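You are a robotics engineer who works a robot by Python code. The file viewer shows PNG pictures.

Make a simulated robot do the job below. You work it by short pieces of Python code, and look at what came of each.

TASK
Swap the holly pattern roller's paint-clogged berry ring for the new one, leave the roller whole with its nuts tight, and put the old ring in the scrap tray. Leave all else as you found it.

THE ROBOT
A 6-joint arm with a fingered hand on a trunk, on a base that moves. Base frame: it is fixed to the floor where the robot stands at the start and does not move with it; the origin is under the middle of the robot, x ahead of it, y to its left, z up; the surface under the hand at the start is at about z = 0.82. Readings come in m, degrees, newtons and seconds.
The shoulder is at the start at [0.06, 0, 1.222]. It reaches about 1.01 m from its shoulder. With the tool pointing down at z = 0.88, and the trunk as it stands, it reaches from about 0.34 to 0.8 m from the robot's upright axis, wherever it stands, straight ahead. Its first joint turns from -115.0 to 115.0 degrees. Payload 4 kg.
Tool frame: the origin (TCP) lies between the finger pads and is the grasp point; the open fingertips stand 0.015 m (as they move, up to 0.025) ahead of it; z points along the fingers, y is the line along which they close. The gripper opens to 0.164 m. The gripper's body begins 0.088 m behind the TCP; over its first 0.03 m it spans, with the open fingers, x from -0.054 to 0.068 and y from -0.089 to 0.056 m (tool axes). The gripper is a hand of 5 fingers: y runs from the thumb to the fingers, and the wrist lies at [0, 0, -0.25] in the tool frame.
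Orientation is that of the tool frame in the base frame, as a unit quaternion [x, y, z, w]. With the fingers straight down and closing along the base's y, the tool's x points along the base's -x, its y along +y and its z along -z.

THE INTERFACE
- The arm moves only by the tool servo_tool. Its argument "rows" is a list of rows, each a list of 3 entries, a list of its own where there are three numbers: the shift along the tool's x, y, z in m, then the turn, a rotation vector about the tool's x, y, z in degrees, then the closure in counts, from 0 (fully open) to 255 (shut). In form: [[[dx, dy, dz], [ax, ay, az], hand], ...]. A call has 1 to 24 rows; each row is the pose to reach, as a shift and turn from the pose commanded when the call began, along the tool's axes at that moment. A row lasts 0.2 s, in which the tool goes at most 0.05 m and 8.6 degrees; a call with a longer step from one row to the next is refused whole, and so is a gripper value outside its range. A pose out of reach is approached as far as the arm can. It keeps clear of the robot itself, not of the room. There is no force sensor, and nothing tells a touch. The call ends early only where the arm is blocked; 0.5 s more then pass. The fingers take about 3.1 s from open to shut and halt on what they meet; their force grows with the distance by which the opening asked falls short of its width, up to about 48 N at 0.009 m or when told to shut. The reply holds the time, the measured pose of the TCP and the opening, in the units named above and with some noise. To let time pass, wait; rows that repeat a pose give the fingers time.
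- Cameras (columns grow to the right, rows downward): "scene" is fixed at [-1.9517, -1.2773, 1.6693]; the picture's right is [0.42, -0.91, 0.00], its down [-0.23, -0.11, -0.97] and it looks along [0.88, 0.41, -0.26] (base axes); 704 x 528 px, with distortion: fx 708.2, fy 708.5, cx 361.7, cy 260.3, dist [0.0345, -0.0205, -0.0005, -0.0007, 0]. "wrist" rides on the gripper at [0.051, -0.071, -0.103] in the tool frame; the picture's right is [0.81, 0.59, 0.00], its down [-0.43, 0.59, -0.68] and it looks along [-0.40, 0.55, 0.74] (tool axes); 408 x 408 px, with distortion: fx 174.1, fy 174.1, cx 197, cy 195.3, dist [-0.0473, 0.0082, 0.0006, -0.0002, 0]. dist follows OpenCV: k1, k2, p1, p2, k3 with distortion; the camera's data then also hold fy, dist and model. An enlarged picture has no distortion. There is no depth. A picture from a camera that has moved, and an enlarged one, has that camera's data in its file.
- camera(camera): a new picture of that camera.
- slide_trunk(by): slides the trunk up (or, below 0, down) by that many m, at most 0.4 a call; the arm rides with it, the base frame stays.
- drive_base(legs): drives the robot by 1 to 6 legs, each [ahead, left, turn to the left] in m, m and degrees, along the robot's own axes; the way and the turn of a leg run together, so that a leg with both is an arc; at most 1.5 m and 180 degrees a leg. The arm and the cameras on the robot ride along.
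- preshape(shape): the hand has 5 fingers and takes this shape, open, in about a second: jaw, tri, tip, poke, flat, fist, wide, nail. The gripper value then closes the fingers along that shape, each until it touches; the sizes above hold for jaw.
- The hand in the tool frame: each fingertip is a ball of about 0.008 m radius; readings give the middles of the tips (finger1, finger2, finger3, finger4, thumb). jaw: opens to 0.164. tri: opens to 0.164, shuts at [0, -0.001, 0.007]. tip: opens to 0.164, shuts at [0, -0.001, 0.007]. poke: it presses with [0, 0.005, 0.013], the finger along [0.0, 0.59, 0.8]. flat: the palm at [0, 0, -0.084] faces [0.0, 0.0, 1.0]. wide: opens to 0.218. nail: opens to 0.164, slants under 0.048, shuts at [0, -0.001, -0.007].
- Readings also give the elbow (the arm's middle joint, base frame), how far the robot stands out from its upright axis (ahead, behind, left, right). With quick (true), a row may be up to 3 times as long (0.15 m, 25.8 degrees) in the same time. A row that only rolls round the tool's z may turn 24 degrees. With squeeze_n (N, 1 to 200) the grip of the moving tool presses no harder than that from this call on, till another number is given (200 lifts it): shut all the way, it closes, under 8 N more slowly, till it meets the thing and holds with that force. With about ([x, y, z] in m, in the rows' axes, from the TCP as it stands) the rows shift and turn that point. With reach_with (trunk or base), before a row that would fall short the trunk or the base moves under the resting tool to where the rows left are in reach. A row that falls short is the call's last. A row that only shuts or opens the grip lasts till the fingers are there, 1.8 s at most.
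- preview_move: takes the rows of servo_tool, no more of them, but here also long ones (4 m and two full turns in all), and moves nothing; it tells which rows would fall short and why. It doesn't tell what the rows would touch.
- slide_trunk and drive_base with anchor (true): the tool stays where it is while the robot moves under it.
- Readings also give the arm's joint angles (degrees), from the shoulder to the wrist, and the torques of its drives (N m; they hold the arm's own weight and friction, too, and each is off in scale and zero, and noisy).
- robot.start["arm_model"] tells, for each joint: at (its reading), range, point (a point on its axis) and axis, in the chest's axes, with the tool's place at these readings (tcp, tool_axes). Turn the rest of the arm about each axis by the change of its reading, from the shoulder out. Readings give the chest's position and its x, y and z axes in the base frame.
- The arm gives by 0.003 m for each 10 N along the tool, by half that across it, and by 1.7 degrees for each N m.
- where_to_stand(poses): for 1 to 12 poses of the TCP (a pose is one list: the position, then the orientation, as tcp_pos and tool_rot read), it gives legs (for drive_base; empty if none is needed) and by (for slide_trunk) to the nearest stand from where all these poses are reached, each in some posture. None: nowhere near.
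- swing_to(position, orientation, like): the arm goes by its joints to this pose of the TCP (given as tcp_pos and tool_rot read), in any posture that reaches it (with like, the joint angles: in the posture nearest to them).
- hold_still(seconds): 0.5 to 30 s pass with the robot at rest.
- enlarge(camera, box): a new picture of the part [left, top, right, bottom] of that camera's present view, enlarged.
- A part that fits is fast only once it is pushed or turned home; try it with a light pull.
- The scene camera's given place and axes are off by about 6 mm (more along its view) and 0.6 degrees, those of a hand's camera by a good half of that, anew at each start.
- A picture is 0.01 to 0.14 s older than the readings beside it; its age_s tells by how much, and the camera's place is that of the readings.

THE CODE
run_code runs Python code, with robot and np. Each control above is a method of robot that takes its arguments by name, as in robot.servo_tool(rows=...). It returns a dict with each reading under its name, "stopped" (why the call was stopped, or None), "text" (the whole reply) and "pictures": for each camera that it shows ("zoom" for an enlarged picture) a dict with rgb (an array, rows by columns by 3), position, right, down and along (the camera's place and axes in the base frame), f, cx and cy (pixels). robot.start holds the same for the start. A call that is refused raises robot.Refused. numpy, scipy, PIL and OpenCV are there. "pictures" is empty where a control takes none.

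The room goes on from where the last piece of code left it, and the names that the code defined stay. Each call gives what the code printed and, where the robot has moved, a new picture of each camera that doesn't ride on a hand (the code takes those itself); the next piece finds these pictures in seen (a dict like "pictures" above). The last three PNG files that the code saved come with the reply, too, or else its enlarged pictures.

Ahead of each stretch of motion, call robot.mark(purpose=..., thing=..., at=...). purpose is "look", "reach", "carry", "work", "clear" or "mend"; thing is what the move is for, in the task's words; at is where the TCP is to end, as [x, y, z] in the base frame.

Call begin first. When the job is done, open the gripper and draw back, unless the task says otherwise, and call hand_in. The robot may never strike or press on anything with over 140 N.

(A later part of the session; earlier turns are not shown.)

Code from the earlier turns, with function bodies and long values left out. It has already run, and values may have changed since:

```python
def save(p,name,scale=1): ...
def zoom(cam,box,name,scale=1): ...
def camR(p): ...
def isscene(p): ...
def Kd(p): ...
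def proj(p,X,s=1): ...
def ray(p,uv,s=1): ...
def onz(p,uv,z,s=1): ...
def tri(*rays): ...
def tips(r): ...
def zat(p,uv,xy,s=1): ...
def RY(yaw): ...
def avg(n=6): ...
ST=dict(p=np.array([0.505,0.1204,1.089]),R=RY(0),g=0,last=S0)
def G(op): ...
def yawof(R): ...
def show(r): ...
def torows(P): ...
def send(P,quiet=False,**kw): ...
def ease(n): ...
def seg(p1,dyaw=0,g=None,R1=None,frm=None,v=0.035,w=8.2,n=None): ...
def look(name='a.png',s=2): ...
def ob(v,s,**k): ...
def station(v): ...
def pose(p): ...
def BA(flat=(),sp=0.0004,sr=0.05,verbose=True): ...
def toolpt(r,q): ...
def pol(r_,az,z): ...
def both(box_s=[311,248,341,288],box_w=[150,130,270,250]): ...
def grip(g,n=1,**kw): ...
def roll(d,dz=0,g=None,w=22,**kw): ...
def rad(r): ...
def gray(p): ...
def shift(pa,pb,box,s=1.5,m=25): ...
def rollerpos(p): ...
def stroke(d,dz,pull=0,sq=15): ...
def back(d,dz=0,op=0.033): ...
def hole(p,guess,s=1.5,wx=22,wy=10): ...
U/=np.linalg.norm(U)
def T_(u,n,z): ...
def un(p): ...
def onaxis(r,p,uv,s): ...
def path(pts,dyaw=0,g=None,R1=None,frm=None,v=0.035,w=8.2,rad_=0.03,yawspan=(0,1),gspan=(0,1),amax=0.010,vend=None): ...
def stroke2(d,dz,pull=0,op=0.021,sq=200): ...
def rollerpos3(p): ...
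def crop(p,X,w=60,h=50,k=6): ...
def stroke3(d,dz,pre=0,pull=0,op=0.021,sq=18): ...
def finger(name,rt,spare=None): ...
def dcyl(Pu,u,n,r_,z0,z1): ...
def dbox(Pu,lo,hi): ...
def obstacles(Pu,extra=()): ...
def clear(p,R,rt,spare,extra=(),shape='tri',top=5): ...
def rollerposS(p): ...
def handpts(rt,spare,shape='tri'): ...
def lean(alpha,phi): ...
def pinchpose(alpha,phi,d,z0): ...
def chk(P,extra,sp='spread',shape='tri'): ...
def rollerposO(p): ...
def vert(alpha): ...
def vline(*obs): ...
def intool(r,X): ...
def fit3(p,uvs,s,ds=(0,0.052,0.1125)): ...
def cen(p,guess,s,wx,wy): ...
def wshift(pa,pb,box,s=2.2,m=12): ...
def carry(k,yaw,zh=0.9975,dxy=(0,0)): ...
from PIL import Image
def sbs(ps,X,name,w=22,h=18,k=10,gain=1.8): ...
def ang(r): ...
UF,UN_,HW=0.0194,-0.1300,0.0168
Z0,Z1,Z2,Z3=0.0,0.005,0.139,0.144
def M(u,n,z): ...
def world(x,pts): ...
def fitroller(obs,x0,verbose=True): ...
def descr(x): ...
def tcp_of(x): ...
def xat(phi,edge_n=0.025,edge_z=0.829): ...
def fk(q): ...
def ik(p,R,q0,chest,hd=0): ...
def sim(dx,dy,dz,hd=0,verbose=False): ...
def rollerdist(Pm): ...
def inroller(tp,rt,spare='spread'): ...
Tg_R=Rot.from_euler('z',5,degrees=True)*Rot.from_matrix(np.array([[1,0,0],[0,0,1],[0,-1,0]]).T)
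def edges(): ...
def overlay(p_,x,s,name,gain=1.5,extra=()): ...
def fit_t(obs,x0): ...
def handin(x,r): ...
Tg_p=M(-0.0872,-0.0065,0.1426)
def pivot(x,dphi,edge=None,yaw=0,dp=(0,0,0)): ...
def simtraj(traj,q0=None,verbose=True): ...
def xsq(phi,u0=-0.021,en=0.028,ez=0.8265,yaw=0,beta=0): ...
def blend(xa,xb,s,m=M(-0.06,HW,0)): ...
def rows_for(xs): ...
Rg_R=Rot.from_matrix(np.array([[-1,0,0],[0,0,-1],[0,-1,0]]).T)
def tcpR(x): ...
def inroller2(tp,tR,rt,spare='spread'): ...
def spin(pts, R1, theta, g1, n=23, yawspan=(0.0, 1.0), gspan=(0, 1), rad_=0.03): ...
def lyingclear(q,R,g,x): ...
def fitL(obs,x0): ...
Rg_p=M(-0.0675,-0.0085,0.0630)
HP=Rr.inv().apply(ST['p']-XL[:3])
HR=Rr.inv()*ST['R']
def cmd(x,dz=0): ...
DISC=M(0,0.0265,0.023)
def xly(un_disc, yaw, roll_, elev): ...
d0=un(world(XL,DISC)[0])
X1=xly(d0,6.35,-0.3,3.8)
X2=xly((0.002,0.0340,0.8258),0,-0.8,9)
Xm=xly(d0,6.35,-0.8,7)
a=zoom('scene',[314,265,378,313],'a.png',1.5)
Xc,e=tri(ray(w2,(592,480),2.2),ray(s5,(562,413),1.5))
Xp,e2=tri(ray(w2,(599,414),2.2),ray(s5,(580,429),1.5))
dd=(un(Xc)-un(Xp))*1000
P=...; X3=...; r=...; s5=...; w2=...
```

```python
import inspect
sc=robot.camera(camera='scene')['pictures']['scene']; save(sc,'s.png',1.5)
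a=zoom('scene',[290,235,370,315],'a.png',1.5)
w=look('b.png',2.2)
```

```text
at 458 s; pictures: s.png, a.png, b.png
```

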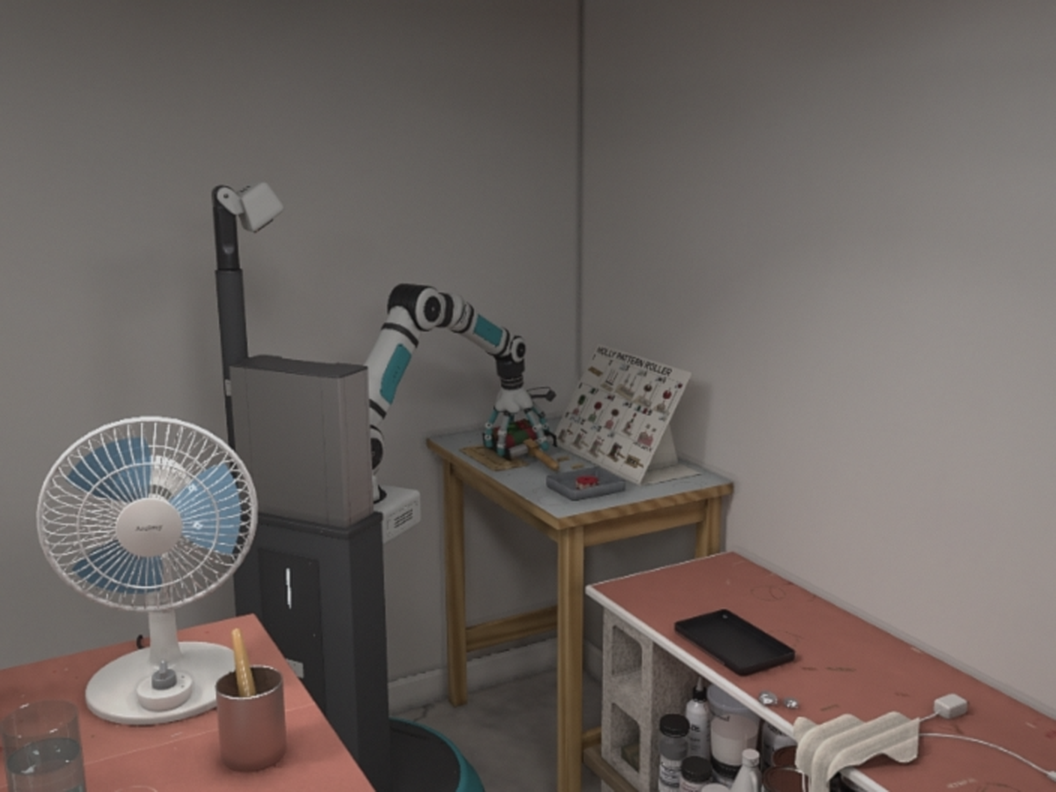

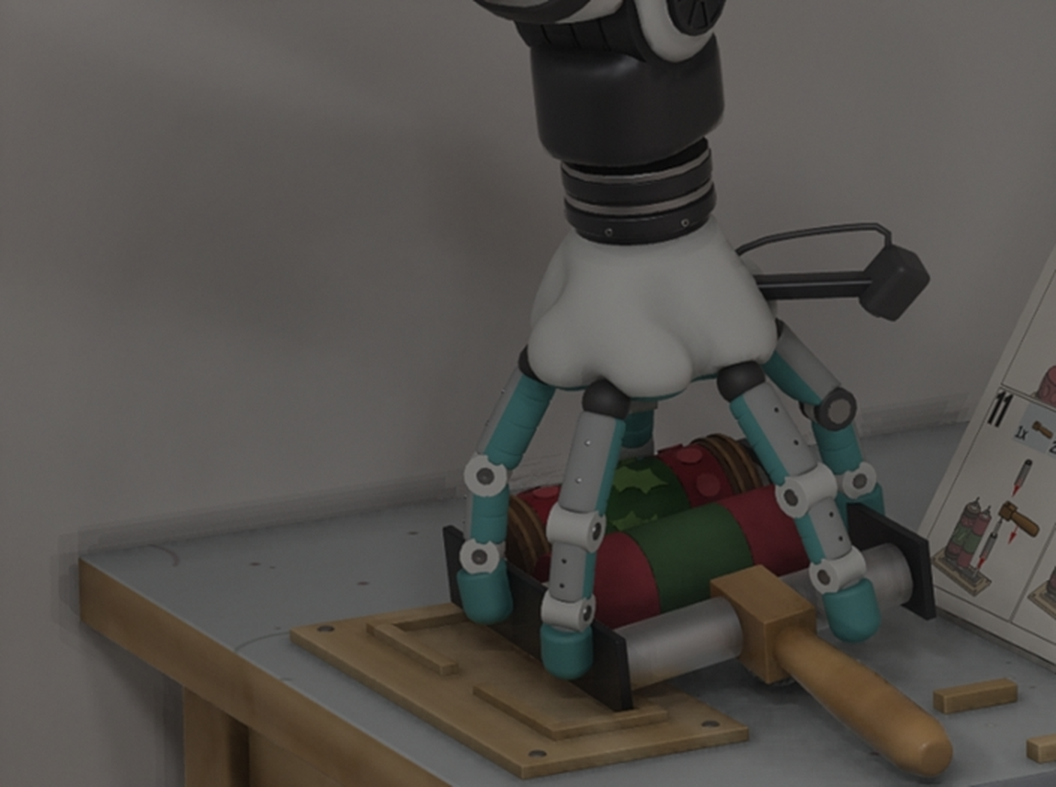

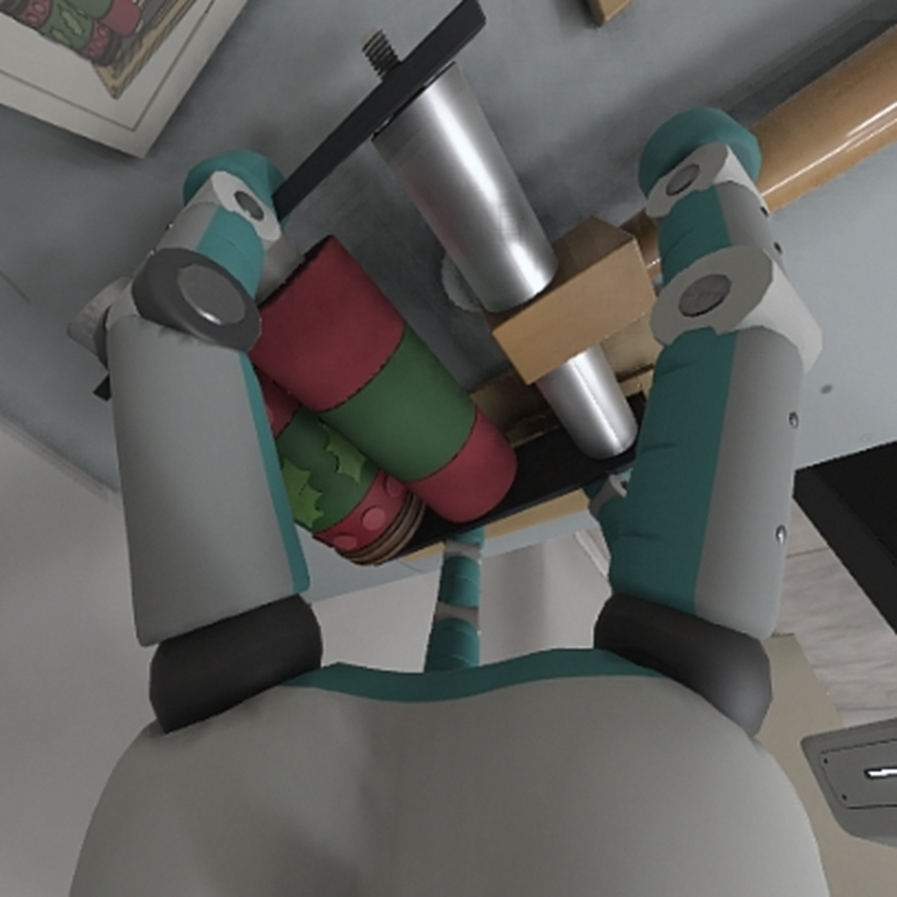

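```python
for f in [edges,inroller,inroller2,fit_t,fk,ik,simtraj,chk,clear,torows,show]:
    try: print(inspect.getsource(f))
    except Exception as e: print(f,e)
print(Tg_p,Tg_R.as_matrix().round(3)); print(Rg_p,Rg_R.as_matrix().round(3)); print(DISC,HP,HR.as_matrix().round(3)); descr(X3)
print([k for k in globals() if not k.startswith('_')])
```

```text
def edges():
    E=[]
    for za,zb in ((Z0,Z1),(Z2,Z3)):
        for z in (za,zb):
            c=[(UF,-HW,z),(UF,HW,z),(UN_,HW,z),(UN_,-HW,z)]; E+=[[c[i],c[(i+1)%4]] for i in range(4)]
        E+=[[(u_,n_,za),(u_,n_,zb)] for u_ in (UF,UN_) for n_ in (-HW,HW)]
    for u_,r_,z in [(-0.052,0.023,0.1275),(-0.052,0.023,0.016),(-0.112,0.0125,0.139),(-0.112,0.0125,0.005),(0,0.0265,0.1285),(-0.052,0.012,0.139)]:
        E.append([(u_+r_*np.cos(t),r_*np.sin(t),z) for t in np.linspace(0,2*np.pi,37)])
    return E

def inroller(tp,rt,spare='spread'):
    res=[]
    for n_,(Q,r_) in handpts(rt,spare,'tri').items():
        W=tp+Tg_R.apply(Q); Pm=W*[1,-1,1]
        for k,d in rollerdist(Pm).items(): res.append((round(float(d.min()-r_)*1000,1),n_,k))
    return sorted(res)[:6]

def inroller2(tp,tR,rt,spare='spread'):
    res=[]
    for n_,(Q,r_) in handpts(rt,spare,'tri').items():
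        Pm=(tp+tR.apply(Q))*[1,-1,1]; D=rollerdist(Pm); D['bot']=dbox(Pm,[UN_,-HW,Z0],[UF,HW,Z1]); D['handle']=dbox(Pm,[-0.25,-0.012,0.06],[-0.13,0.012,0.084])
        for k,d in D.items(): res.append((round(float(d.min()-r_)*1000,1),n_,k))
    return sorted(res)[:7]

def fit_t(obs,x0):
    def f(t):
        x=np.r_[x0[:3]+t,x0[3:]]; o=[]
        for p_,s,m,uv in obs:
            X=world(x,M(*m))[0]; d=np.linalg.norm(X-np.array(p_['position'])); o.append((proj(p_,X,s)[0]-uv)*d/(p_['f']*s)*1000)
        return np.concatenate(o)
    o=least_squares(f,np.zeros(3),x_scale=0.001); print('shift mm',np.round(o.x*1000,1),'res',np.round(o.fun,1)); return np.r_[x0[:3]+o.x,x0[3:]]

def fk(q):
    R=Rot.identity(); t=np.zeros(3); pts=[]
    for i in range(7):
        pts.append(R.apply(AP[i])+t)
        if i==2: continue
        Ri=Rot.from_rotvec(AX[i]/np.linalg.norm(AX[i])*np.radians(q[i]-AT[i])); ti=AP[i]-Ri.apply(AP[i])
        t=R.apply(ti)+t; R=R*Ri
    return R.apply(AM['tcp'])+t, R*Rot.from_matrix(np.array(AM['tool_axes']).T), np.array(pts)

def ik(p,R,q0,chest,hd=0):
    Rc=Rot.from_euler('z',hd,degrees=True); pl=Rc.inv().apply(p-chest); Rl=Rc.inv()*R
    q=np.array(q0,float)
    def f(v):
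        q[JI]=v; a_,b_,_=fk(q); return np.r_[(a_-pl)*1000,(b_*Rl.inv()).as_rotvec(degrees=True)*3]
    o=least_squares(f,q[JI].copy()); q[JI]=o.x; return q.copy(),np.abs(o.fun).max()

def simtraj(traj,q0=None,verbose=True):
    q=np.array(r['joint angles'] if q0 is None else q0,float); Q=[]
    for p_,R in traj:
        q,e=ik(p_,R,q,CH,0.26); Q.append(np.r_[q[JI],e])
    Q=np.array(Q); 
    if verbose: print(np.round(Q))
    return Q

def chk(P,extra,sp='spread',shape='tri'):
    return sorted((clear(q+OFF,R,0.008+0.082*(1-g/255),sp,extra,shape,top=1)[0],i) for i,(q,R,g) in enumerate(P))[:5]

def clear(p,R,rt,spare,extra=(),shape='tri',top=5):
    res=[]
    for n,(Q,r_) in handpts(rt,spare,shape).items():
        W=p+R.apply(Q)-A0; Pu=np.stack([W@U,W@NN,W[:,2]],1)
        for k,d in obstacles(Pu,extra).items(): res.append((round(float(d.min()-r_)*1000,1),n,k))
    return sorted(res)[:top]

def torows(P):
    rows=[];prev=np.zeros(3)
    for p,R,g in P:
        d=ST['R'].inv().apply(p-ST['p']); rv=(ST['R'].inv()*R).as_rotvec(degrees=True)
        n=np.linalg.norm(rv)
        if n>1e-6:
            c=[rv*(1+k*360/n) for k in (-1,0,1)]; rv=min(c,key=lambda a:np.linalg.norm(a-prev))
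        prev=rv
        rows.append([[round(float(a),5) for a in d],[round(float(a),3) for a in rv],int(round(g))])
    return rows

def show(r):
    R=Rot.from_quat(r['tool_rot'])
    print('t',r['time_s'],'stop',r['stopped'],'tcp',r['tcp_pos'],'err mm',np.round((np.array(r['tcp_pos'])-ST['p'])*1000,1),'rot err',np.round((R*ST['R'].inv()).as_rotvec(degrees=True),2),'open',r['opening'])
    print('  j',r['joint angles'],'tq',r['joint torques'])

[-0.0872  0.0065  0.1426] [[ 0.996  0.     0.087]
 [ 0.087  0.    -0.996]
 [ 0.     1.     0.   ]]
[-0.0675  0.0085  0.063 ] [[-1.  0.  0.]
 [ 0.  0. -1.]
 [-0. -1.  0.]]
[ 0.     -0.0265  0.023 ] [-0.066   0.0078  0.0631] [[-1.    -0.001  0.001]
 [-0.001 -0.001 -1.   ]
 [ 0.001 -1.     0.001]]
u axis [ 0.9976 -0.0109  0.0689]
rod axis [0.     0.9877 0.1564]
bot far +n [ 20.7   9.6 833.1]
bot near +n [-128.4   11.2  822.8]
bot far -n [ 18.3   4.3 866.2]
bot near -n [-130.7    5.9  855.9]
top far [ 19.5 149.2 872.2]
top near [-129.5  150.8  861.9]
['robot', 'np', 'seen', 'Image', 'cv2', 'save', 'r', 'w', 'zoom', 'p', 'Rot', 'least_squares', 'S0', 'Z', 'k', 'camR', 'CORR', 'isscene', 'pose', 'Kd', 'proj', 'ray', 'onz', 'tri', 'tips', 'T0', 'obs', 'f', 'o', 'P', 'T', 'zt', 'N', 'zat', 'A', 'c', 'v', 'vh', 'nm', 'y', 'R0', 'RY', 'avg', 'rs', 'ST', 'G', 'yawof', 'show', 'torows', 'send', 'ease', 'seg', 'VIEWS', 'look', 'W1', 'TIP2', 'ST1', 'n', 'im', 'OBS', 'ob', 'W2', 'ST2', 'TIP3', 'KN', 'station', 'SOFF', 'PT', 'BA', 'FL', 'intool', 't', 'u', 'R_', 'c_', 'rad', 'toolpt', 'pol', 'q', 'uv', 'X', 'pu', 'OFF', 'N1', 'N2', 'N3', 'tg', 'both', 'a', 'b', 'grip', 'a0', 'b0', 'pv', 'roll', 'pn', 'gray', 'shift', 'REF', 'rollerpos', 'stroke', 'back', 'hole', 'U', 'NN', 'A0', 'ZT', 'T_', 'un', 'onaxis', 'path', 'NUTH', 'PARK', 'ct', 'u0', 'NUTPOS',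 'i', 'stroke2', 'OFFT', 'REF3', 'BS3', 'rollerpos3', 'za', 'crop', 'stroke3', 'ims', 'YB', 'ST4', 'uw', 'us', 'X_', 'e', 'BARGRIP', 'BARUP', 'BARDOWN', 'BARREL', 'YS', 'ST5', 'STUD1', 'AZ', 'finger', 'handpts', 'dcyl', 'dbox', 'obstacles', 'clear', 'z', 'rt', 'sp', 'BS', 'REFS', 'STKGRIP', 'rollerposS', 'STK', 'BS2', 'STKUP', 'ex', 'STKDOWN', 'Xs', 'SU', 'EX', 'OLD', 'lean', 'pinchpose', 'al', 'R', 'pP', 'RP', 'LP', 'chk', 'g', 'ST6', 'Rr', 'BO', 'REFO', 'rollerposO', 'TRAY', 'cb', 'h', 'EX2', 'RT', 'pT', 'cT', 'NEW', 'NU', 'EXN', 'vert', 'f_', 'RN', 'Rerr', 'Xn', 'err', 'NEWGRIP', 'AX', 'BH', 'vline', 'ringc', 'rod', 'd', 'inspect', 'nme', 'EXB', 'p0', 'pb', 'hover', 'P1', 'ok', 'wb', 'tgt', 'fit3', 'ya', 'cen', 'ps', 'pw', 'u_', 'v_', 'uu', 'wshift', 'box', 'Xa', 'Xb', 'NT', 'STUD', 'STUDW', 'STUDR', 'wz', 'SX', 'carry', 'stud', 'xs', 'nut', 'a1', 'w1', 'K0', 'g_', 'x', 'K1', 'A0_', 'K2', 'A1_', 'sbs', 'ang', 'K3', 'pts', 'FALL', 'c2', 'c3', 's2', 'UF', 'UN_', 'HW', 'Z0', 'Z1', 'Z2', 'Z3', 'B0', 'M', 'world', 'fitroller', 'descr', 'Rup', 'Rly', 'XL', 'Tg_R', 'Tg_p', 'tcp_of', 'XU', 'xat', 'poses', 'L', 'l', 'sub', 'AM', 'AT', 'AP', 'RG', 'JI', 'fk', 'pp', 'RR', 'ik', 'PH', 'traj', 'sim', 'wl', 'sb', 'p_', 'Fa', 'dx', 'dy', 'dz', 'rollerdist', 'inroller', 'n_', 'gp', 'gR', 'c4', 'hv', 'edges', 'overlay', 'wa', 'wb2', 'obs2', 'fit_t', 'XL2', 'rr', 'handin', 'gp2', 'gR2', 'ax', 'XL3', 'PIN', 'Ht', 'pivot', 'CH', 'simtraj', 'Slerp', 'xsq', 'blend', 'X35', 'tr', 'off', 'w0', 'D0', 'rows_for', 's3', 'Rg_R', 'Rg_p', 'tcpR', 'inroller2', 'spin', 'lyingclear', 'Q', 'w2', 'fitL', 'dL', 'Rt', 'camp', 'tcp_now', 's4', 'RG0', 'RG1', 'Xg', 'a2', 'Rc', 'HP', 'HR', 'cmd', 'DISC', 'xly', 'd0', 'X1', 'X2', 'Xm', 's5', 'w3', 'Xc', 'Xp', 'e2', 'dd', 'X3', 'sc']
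at 458 s; pictures: none, as the robot has not moved
```

```python
w_0=zoom('wrist',[100,60,330,290],'w0.png',2.2); s_0=zoom('scene',[315,275,365,312],'s0.png',1.5)
Xa_=xly((-0.0008,0.034,0.8258),0,4,9)
Xb_=xly((-0.0008,0.0345,0.8245),0,3.5,6.5)
descr(Xb_)
robot.mark(purpose='mend',thing='holly pattern roller',at=[float(v) for v in cmd(Xb_,0.003)[0]])
print(np.round((cmd(X3,0.003)[0]-ST['p'])*1000,1))
P=[cmd(blend(X3,Xa_,s),0.003) for s in (0.5,1)]+[cmd(blend(Xa_,Xb_,s),0.003) for s in (0.33,0.66,1)]
r=send(P); print(r['fingertips'])
w_1=zoom('wrist',[100,60,330,290],'b.png',2.2); s_1=zoom('scene',[315,275,365,312],'a.png',1.5)
```

```text
u axis [ 0.9981 -0.0069  0.0607]
rod axis [-0.      0.9936  0.1132]
bot far +n [ 18.   10.4 832.7]
bot near +n [-131.1   11.5  823.6]
bot far -n [ 15.9   6.6 866. ]
bot near -n [-133.2    7.7  857. ]
top far [ 16.9 151.6 865.7]
top near [-132.2  152.6  856.6]
[0. 0. 0.]
t 461.2 stop None tcp [0.473, -0.0821, 0.8661] err mm [-2.7 -1.1  4.1] rot err [ 0.69  0.6  -0.03] open 0.1552
  j [7.4, 35.3, 0.0, 82.5, 0.9, 55.5, -152.6] tq [2.24, -22.09, 0.73, -8.13, -0.48, -0.88, -0.25]
[[0.0896, -0.0286, 0.0052], [0.0317, 0.0671, 0.0095], [-0.0326, 0.0677, 0.0096], [-0.099, -0.0315, 0.0011], [-0.0002, -0.0831, 0.0087]]
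at 462 s; pictures: scene, s0.png, b.png, a.png
```

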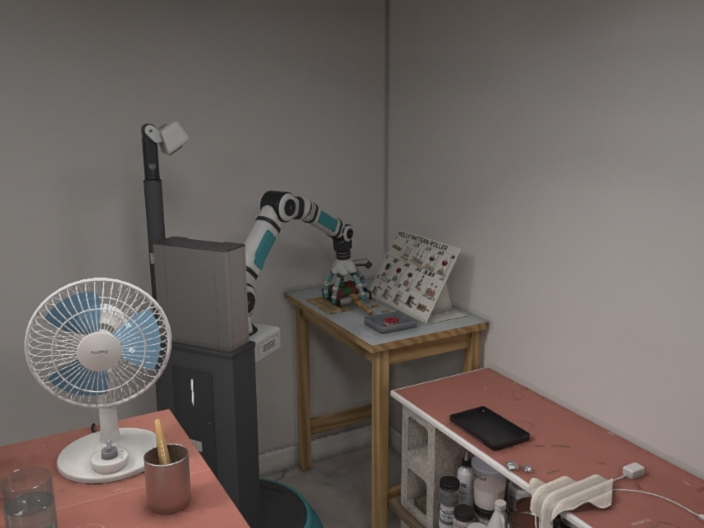

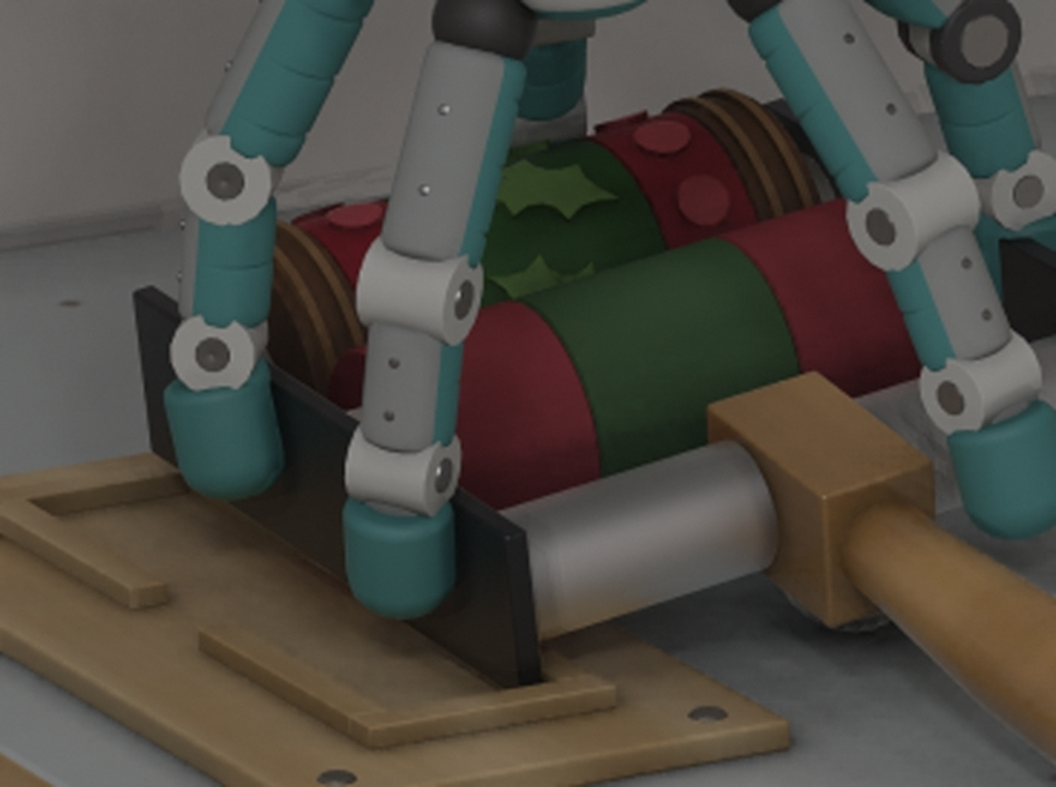

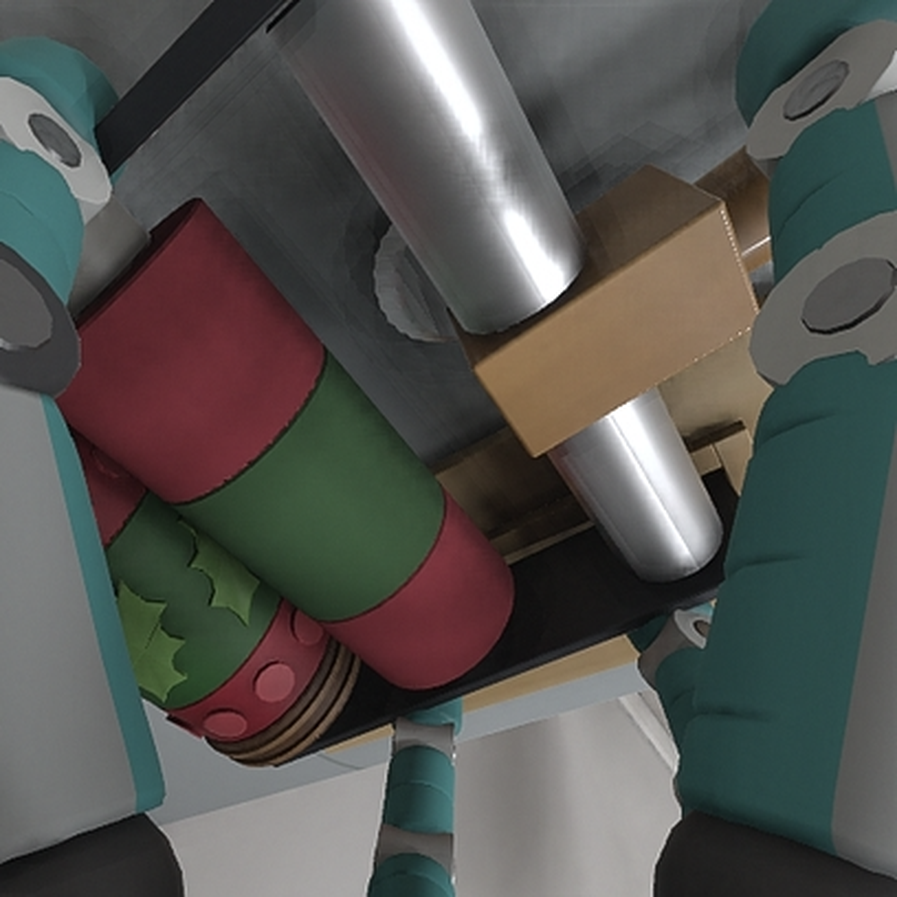

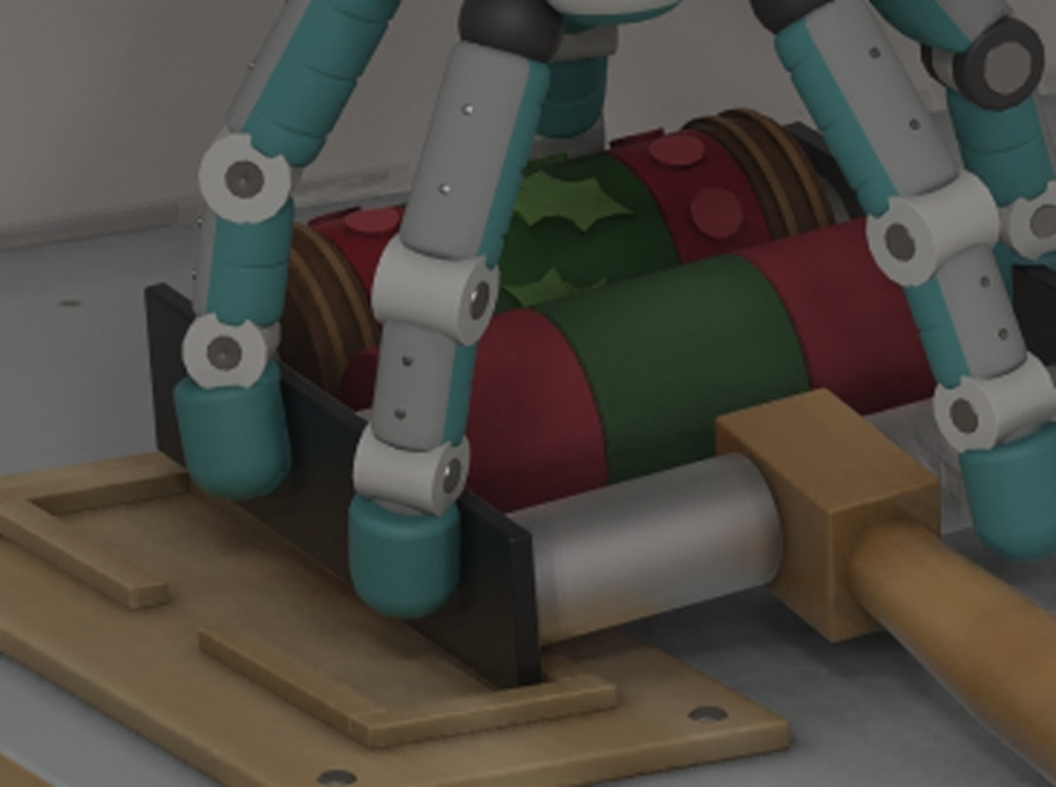

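```python
robot.mark(purpose='mend',thing='holly pattern roller',at=[float(v) for v in ST['p']+[0,0,0.04]])
p_=ST['p']+[0,0,0.002]-U*(-0.001)
P=[(p_,ST['R'],255),(p_,ST['R'],0)]
r=send(P); print(r['fingertips'])
w_2=zoom('wrist',[100,60,330,290],'b.png',2.2); s_2=zoom('scene',[315,275,365,312],'a.png',1.5)
```

```text
t 463.1 stop None tcp [0.4738, -0.0825, 0.866] err mm [-2.5 -2.3  2. ] rot err [-0.12  0.18 -0.08] open 0.1642
  j [7.2, 34.8, 0.0, 83.2, 0.0, 54.6, -152.1] tq [1.13, -23.36, 0.79, -8.45, 0.06, -0.42, -0.08]
[[0.0896, -0.0286, 0.0052], [0.0349, 0.0714, 0.0111], [-0.0351, 0.0715, 0.0101], [-0.099, -0.0315, 0.0011], [0.0008, -0.0883, 0.0079]]
at 463 s; pictures: scene, b.png, a.png
```

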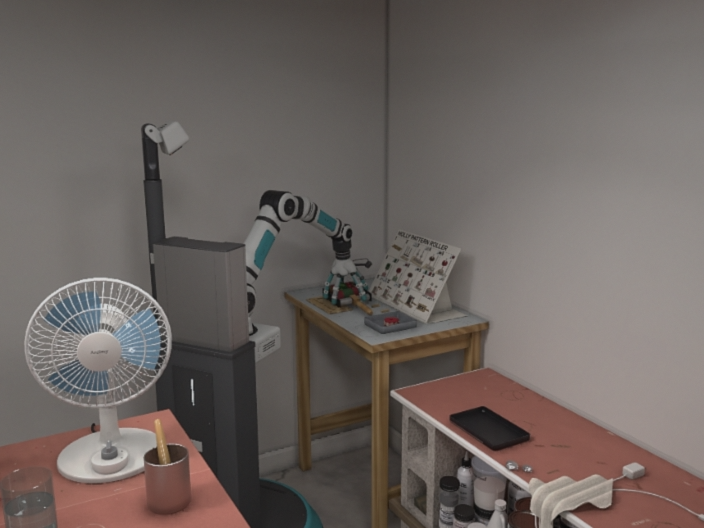

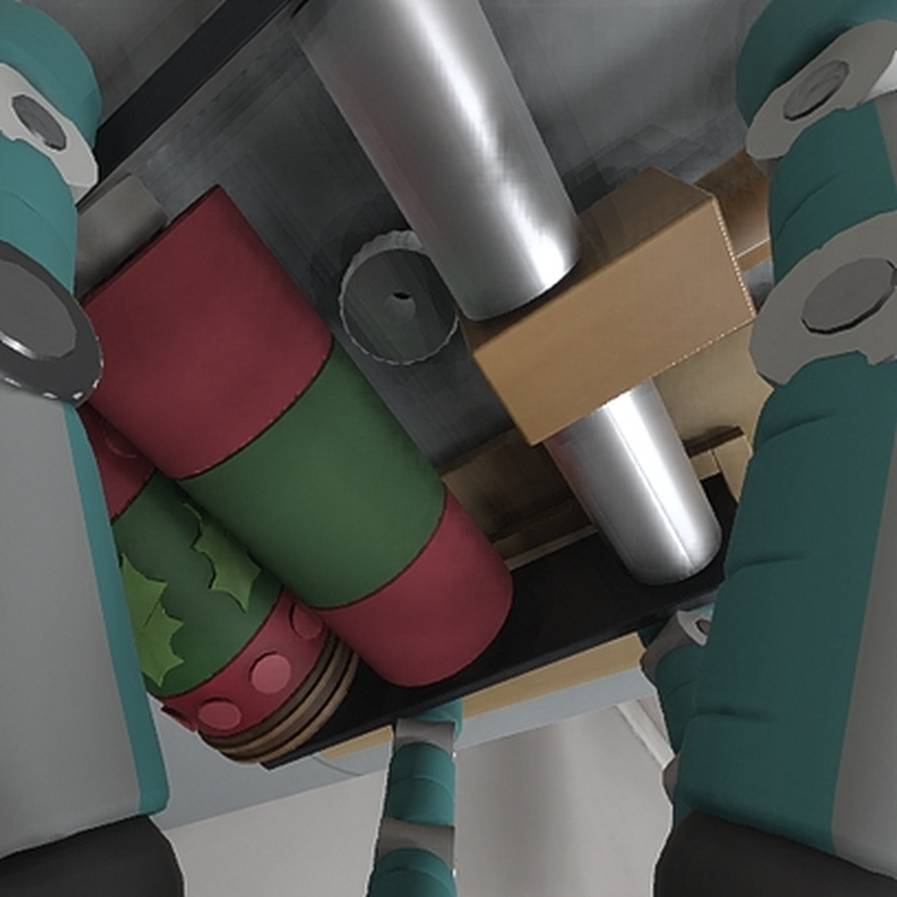

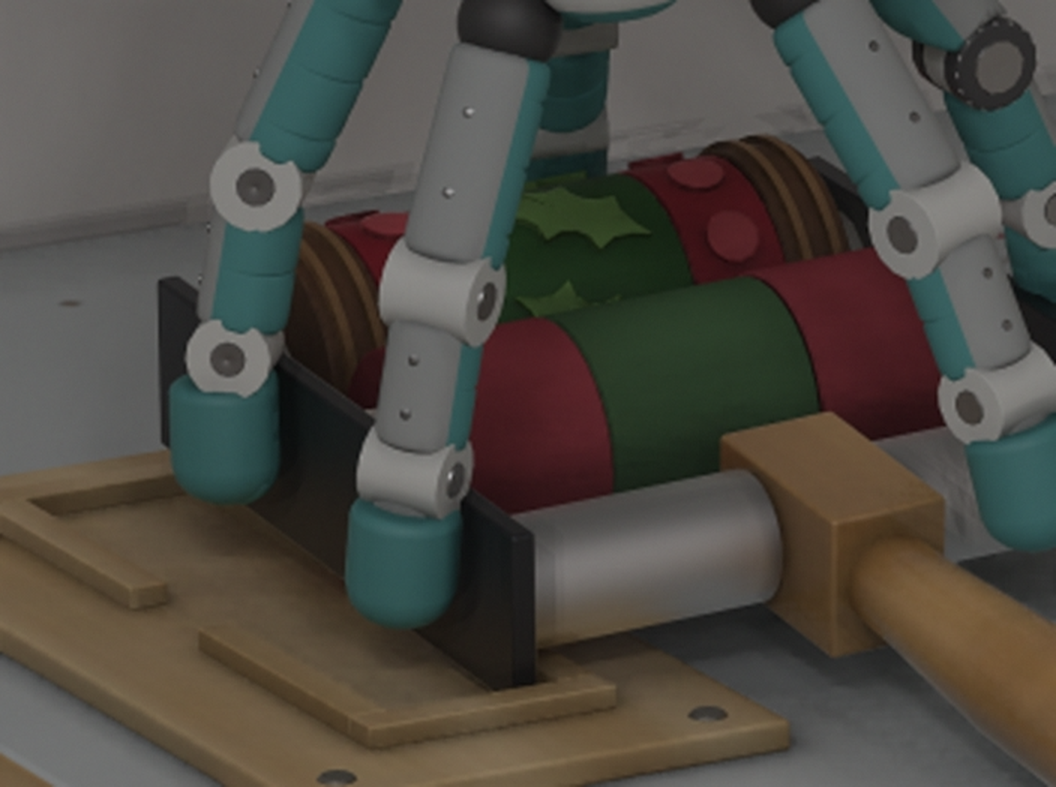

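```python
sA=zoom('scene',[315,268,385,320],'a.png',1.5); wA=look('b.png',2.2)
X4=xly((0.0,0.036,0.8235),1,3.5,3)
overlay(sA,X4,1.5,'a.png'); overlay(wA,X4,2.2,'b.png',gain=1.2)
```

```text
at 463 s; pictures: a.png, b.png
```

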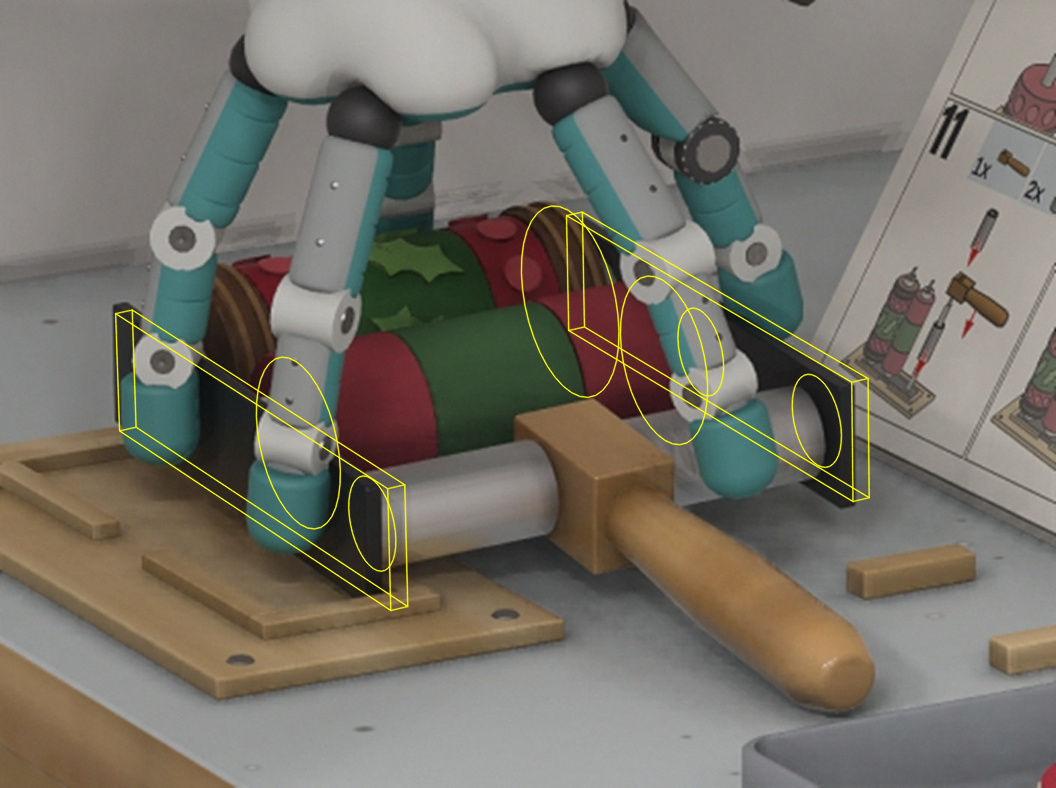

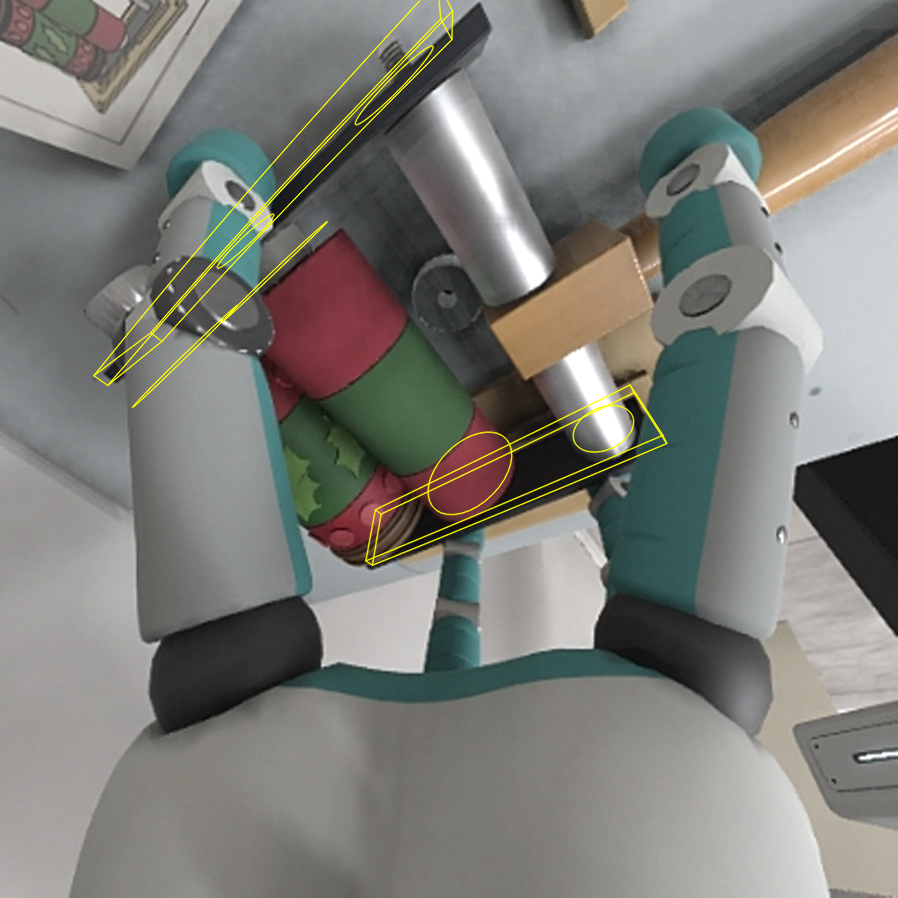

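```python
def zg(cam,box,name,scale=1,gain=1.8,gamma=0.8):
    p=robot.enlarge(camera=cam,box=box)['pictures']['zoom']
    im=np.clip(255*(np.asarray(p['rgb'])/255*gain)**gamma,0,255).astype(np.uint8)
    im=Image.fromarray(im); im=im.resize((int(im.width*scale),int(im.height*scale)),Image.LANCZOS); im.save(name); return p
s1_=zg('scene',[318,283,350,312],'a.png',1.5); s2_=zg('scene',[348,278,380,307],'b.png',1.5); w1_=zg('wrist',[130,0,260,130],'c.png',2.2,gain=1.3)
```

```text
at 463 s; pictures: a.png, b.png, c.png
```

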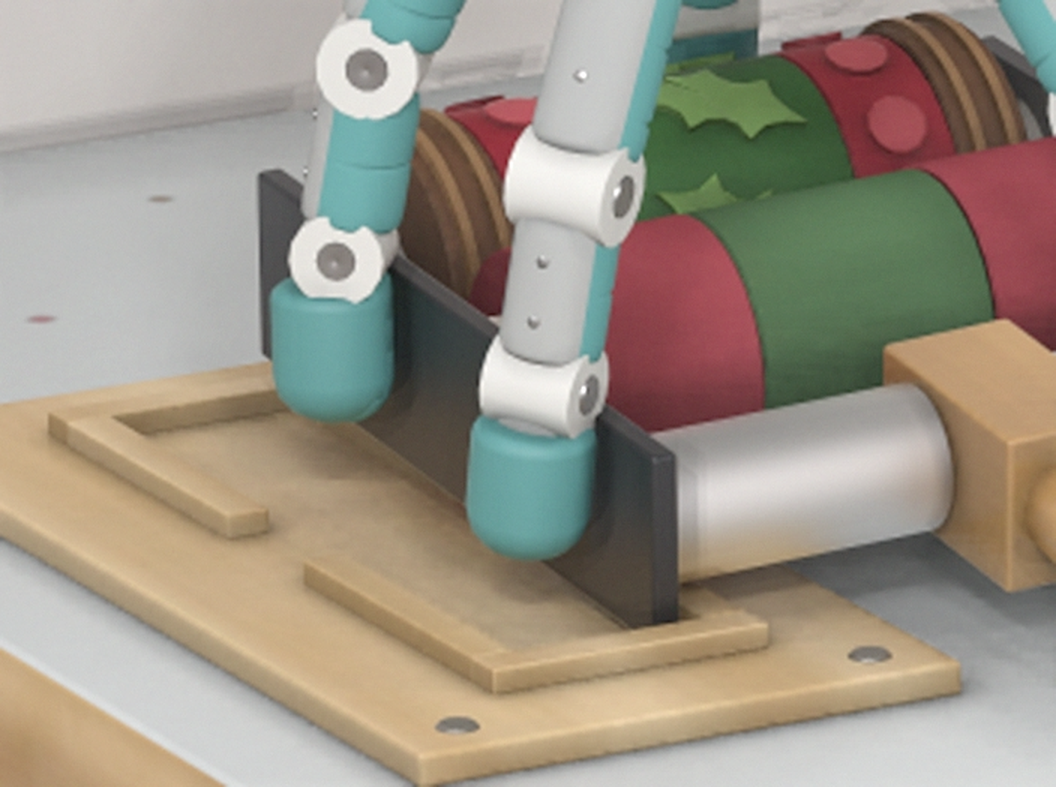

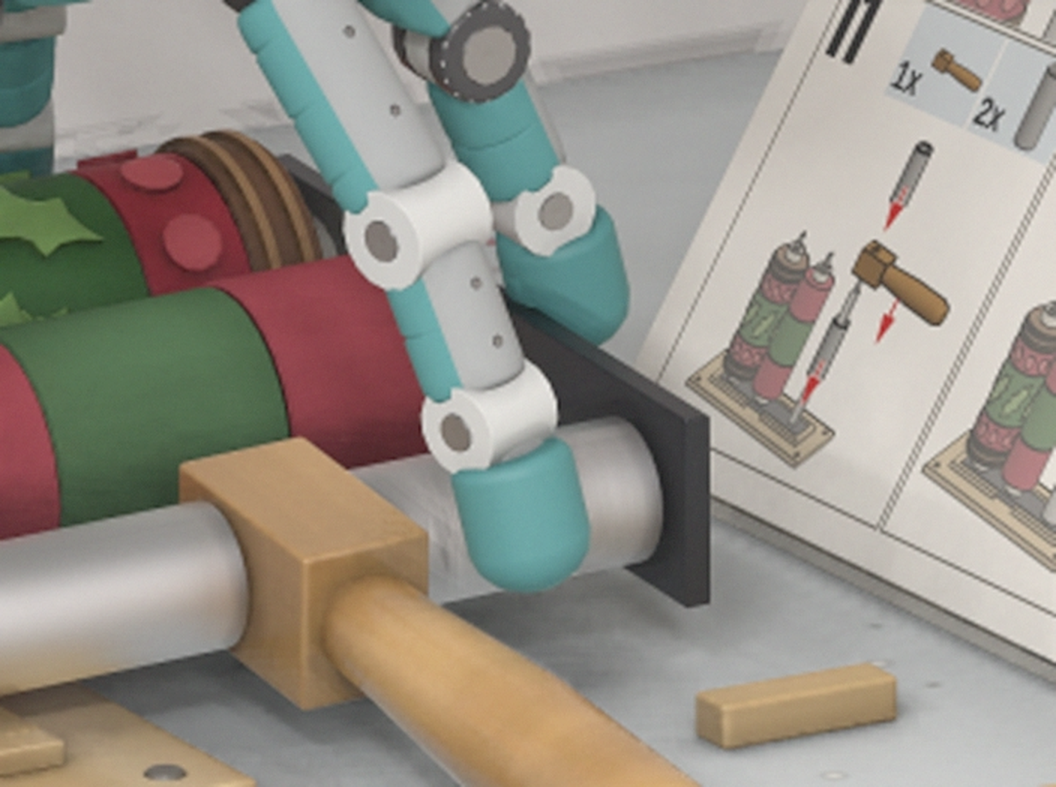

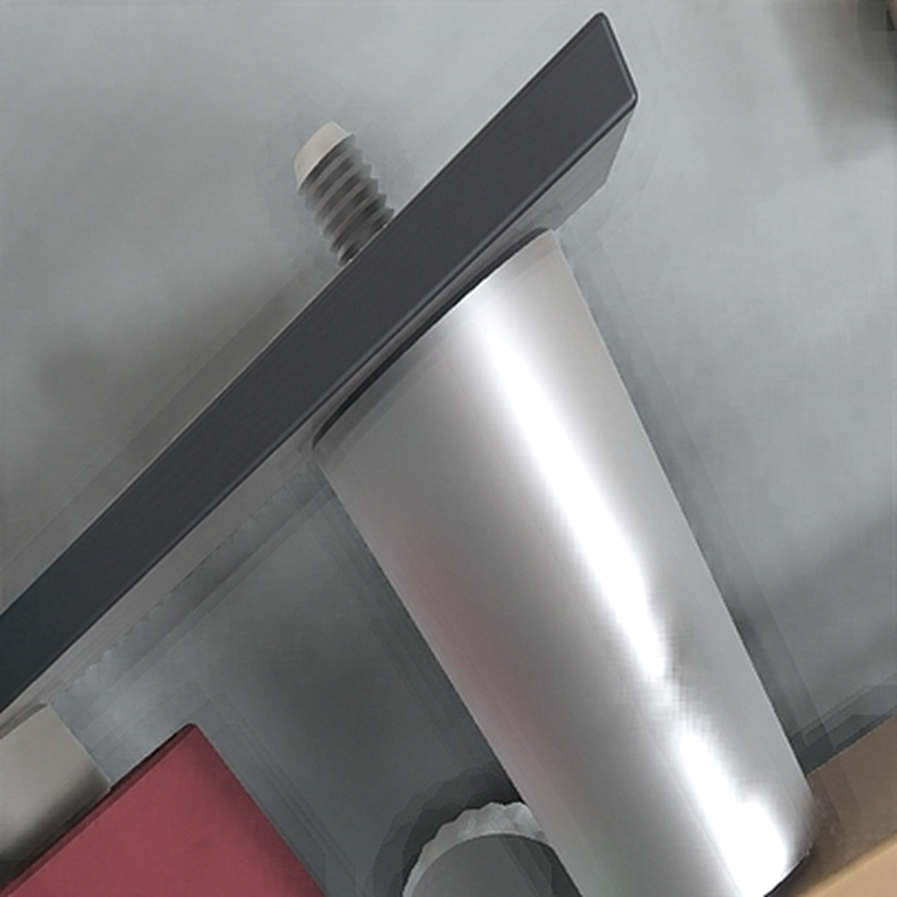

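```python
obs=[(s1_,1.5,(UF,-HW,0),(259,173)),(s1_,1.5,(UF,HW,0),(261,353)),(s1_,1.5,(UN_,-HW,0),(654,462)),(s1_,1.5,(UN_,-HW,Z1),(677,456)),
(s2_,1.5,(UN_,-HW,Z2),(688,421)),(s2_,1.5,(UN_,-HW,Z3),(710,415)),(s2_,1.5,(UN_,HW,Z2),(687,607)),(s2_,1.5,(UN_,HW,Z3),(710,602)),(s2_,1.5,(UF,-HW,Z3),(288,153)),
(w1_,2.2,(UN_,-HW,Z3),(603,10)),(w1_,2.2,(UN_,-HW,Z2),(639,97)),(w1_,2.2,(UN_,HW,Z2),(606,184)),(wA,2.2,(UF,-HW,0),(372,569))]
X4=fitroller(obs,X4); descr(X4); print(X4)
overlay(sA,X4,1.5,'a.png'); overlay(wA,X4,2.2,'b.png',gain=1.2)
print(np.round(un(onz(wA,(448,298),0.8347,2.2))*1000,1))
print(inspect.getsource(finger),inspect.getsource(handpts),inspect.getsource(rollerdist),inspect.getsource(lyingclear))
```

```text
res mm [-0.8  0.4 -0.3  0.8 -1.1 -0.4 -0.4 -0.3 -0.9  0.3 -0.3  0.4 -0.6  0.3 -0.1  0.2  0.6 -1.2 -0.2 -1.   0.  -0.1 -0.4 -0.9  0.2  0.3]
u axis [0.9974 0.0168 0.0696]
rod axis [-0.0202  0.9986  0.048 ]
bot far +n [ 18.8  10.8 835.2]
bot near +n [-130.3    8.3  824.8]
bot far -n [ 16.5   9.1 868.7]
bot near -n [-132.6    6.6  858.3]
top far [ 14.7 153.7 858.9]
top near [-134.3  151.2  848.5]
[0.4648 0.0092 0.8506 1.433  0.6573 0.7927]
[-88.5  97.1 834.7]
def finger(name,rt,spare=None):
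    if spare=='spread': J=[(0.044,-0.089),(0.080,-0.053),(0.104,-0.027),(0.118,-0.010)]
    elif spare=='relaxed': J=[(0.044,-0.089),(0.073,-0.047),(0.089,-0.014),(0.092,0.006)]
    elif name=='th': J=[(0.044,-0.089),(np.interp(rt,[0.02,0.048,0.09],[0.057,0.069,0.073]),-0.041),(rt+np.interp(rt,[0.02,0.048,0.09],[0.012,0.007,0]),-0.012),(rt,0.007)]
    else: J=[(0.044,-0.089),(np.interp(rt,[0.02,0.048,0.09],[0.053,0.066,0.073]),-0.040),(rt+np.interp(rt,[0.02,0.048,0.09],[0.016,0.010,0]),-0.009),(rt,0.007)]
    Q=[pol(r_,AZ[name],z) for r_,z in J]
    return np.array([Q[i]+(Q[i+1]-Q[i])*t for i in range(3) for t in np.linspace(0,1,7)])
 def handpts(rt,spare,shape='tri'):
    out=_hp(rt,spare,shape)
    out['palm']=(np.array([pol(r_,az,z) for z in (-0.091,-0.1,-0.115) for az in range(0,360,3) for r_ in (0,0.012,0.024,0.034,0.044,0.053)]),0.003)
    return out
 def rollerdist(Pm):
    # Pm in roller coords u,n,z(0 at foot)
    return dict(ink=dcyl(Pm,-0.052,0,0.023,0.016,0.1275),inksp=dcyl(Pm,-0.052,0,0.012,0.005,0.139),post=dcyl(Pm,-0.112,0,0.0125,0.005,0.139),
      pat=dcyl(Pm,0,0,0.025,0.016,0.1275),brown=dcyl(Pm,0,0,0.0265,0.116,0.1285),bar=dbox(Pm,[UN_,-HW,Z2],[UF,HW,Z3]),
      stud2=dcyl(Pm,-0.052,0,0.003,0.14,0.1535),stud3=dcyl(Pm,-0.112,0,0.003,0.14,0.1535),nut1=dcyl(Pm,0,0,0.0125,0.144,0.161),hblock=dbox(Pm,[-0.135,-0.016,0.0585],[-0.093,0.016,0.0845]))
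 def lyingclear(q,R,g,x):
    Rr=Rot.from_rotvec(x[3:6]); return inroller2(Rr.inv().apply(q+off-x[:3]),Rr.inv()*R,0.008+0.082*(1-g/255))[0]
at 463 s; pictures: a.png, b.png
```

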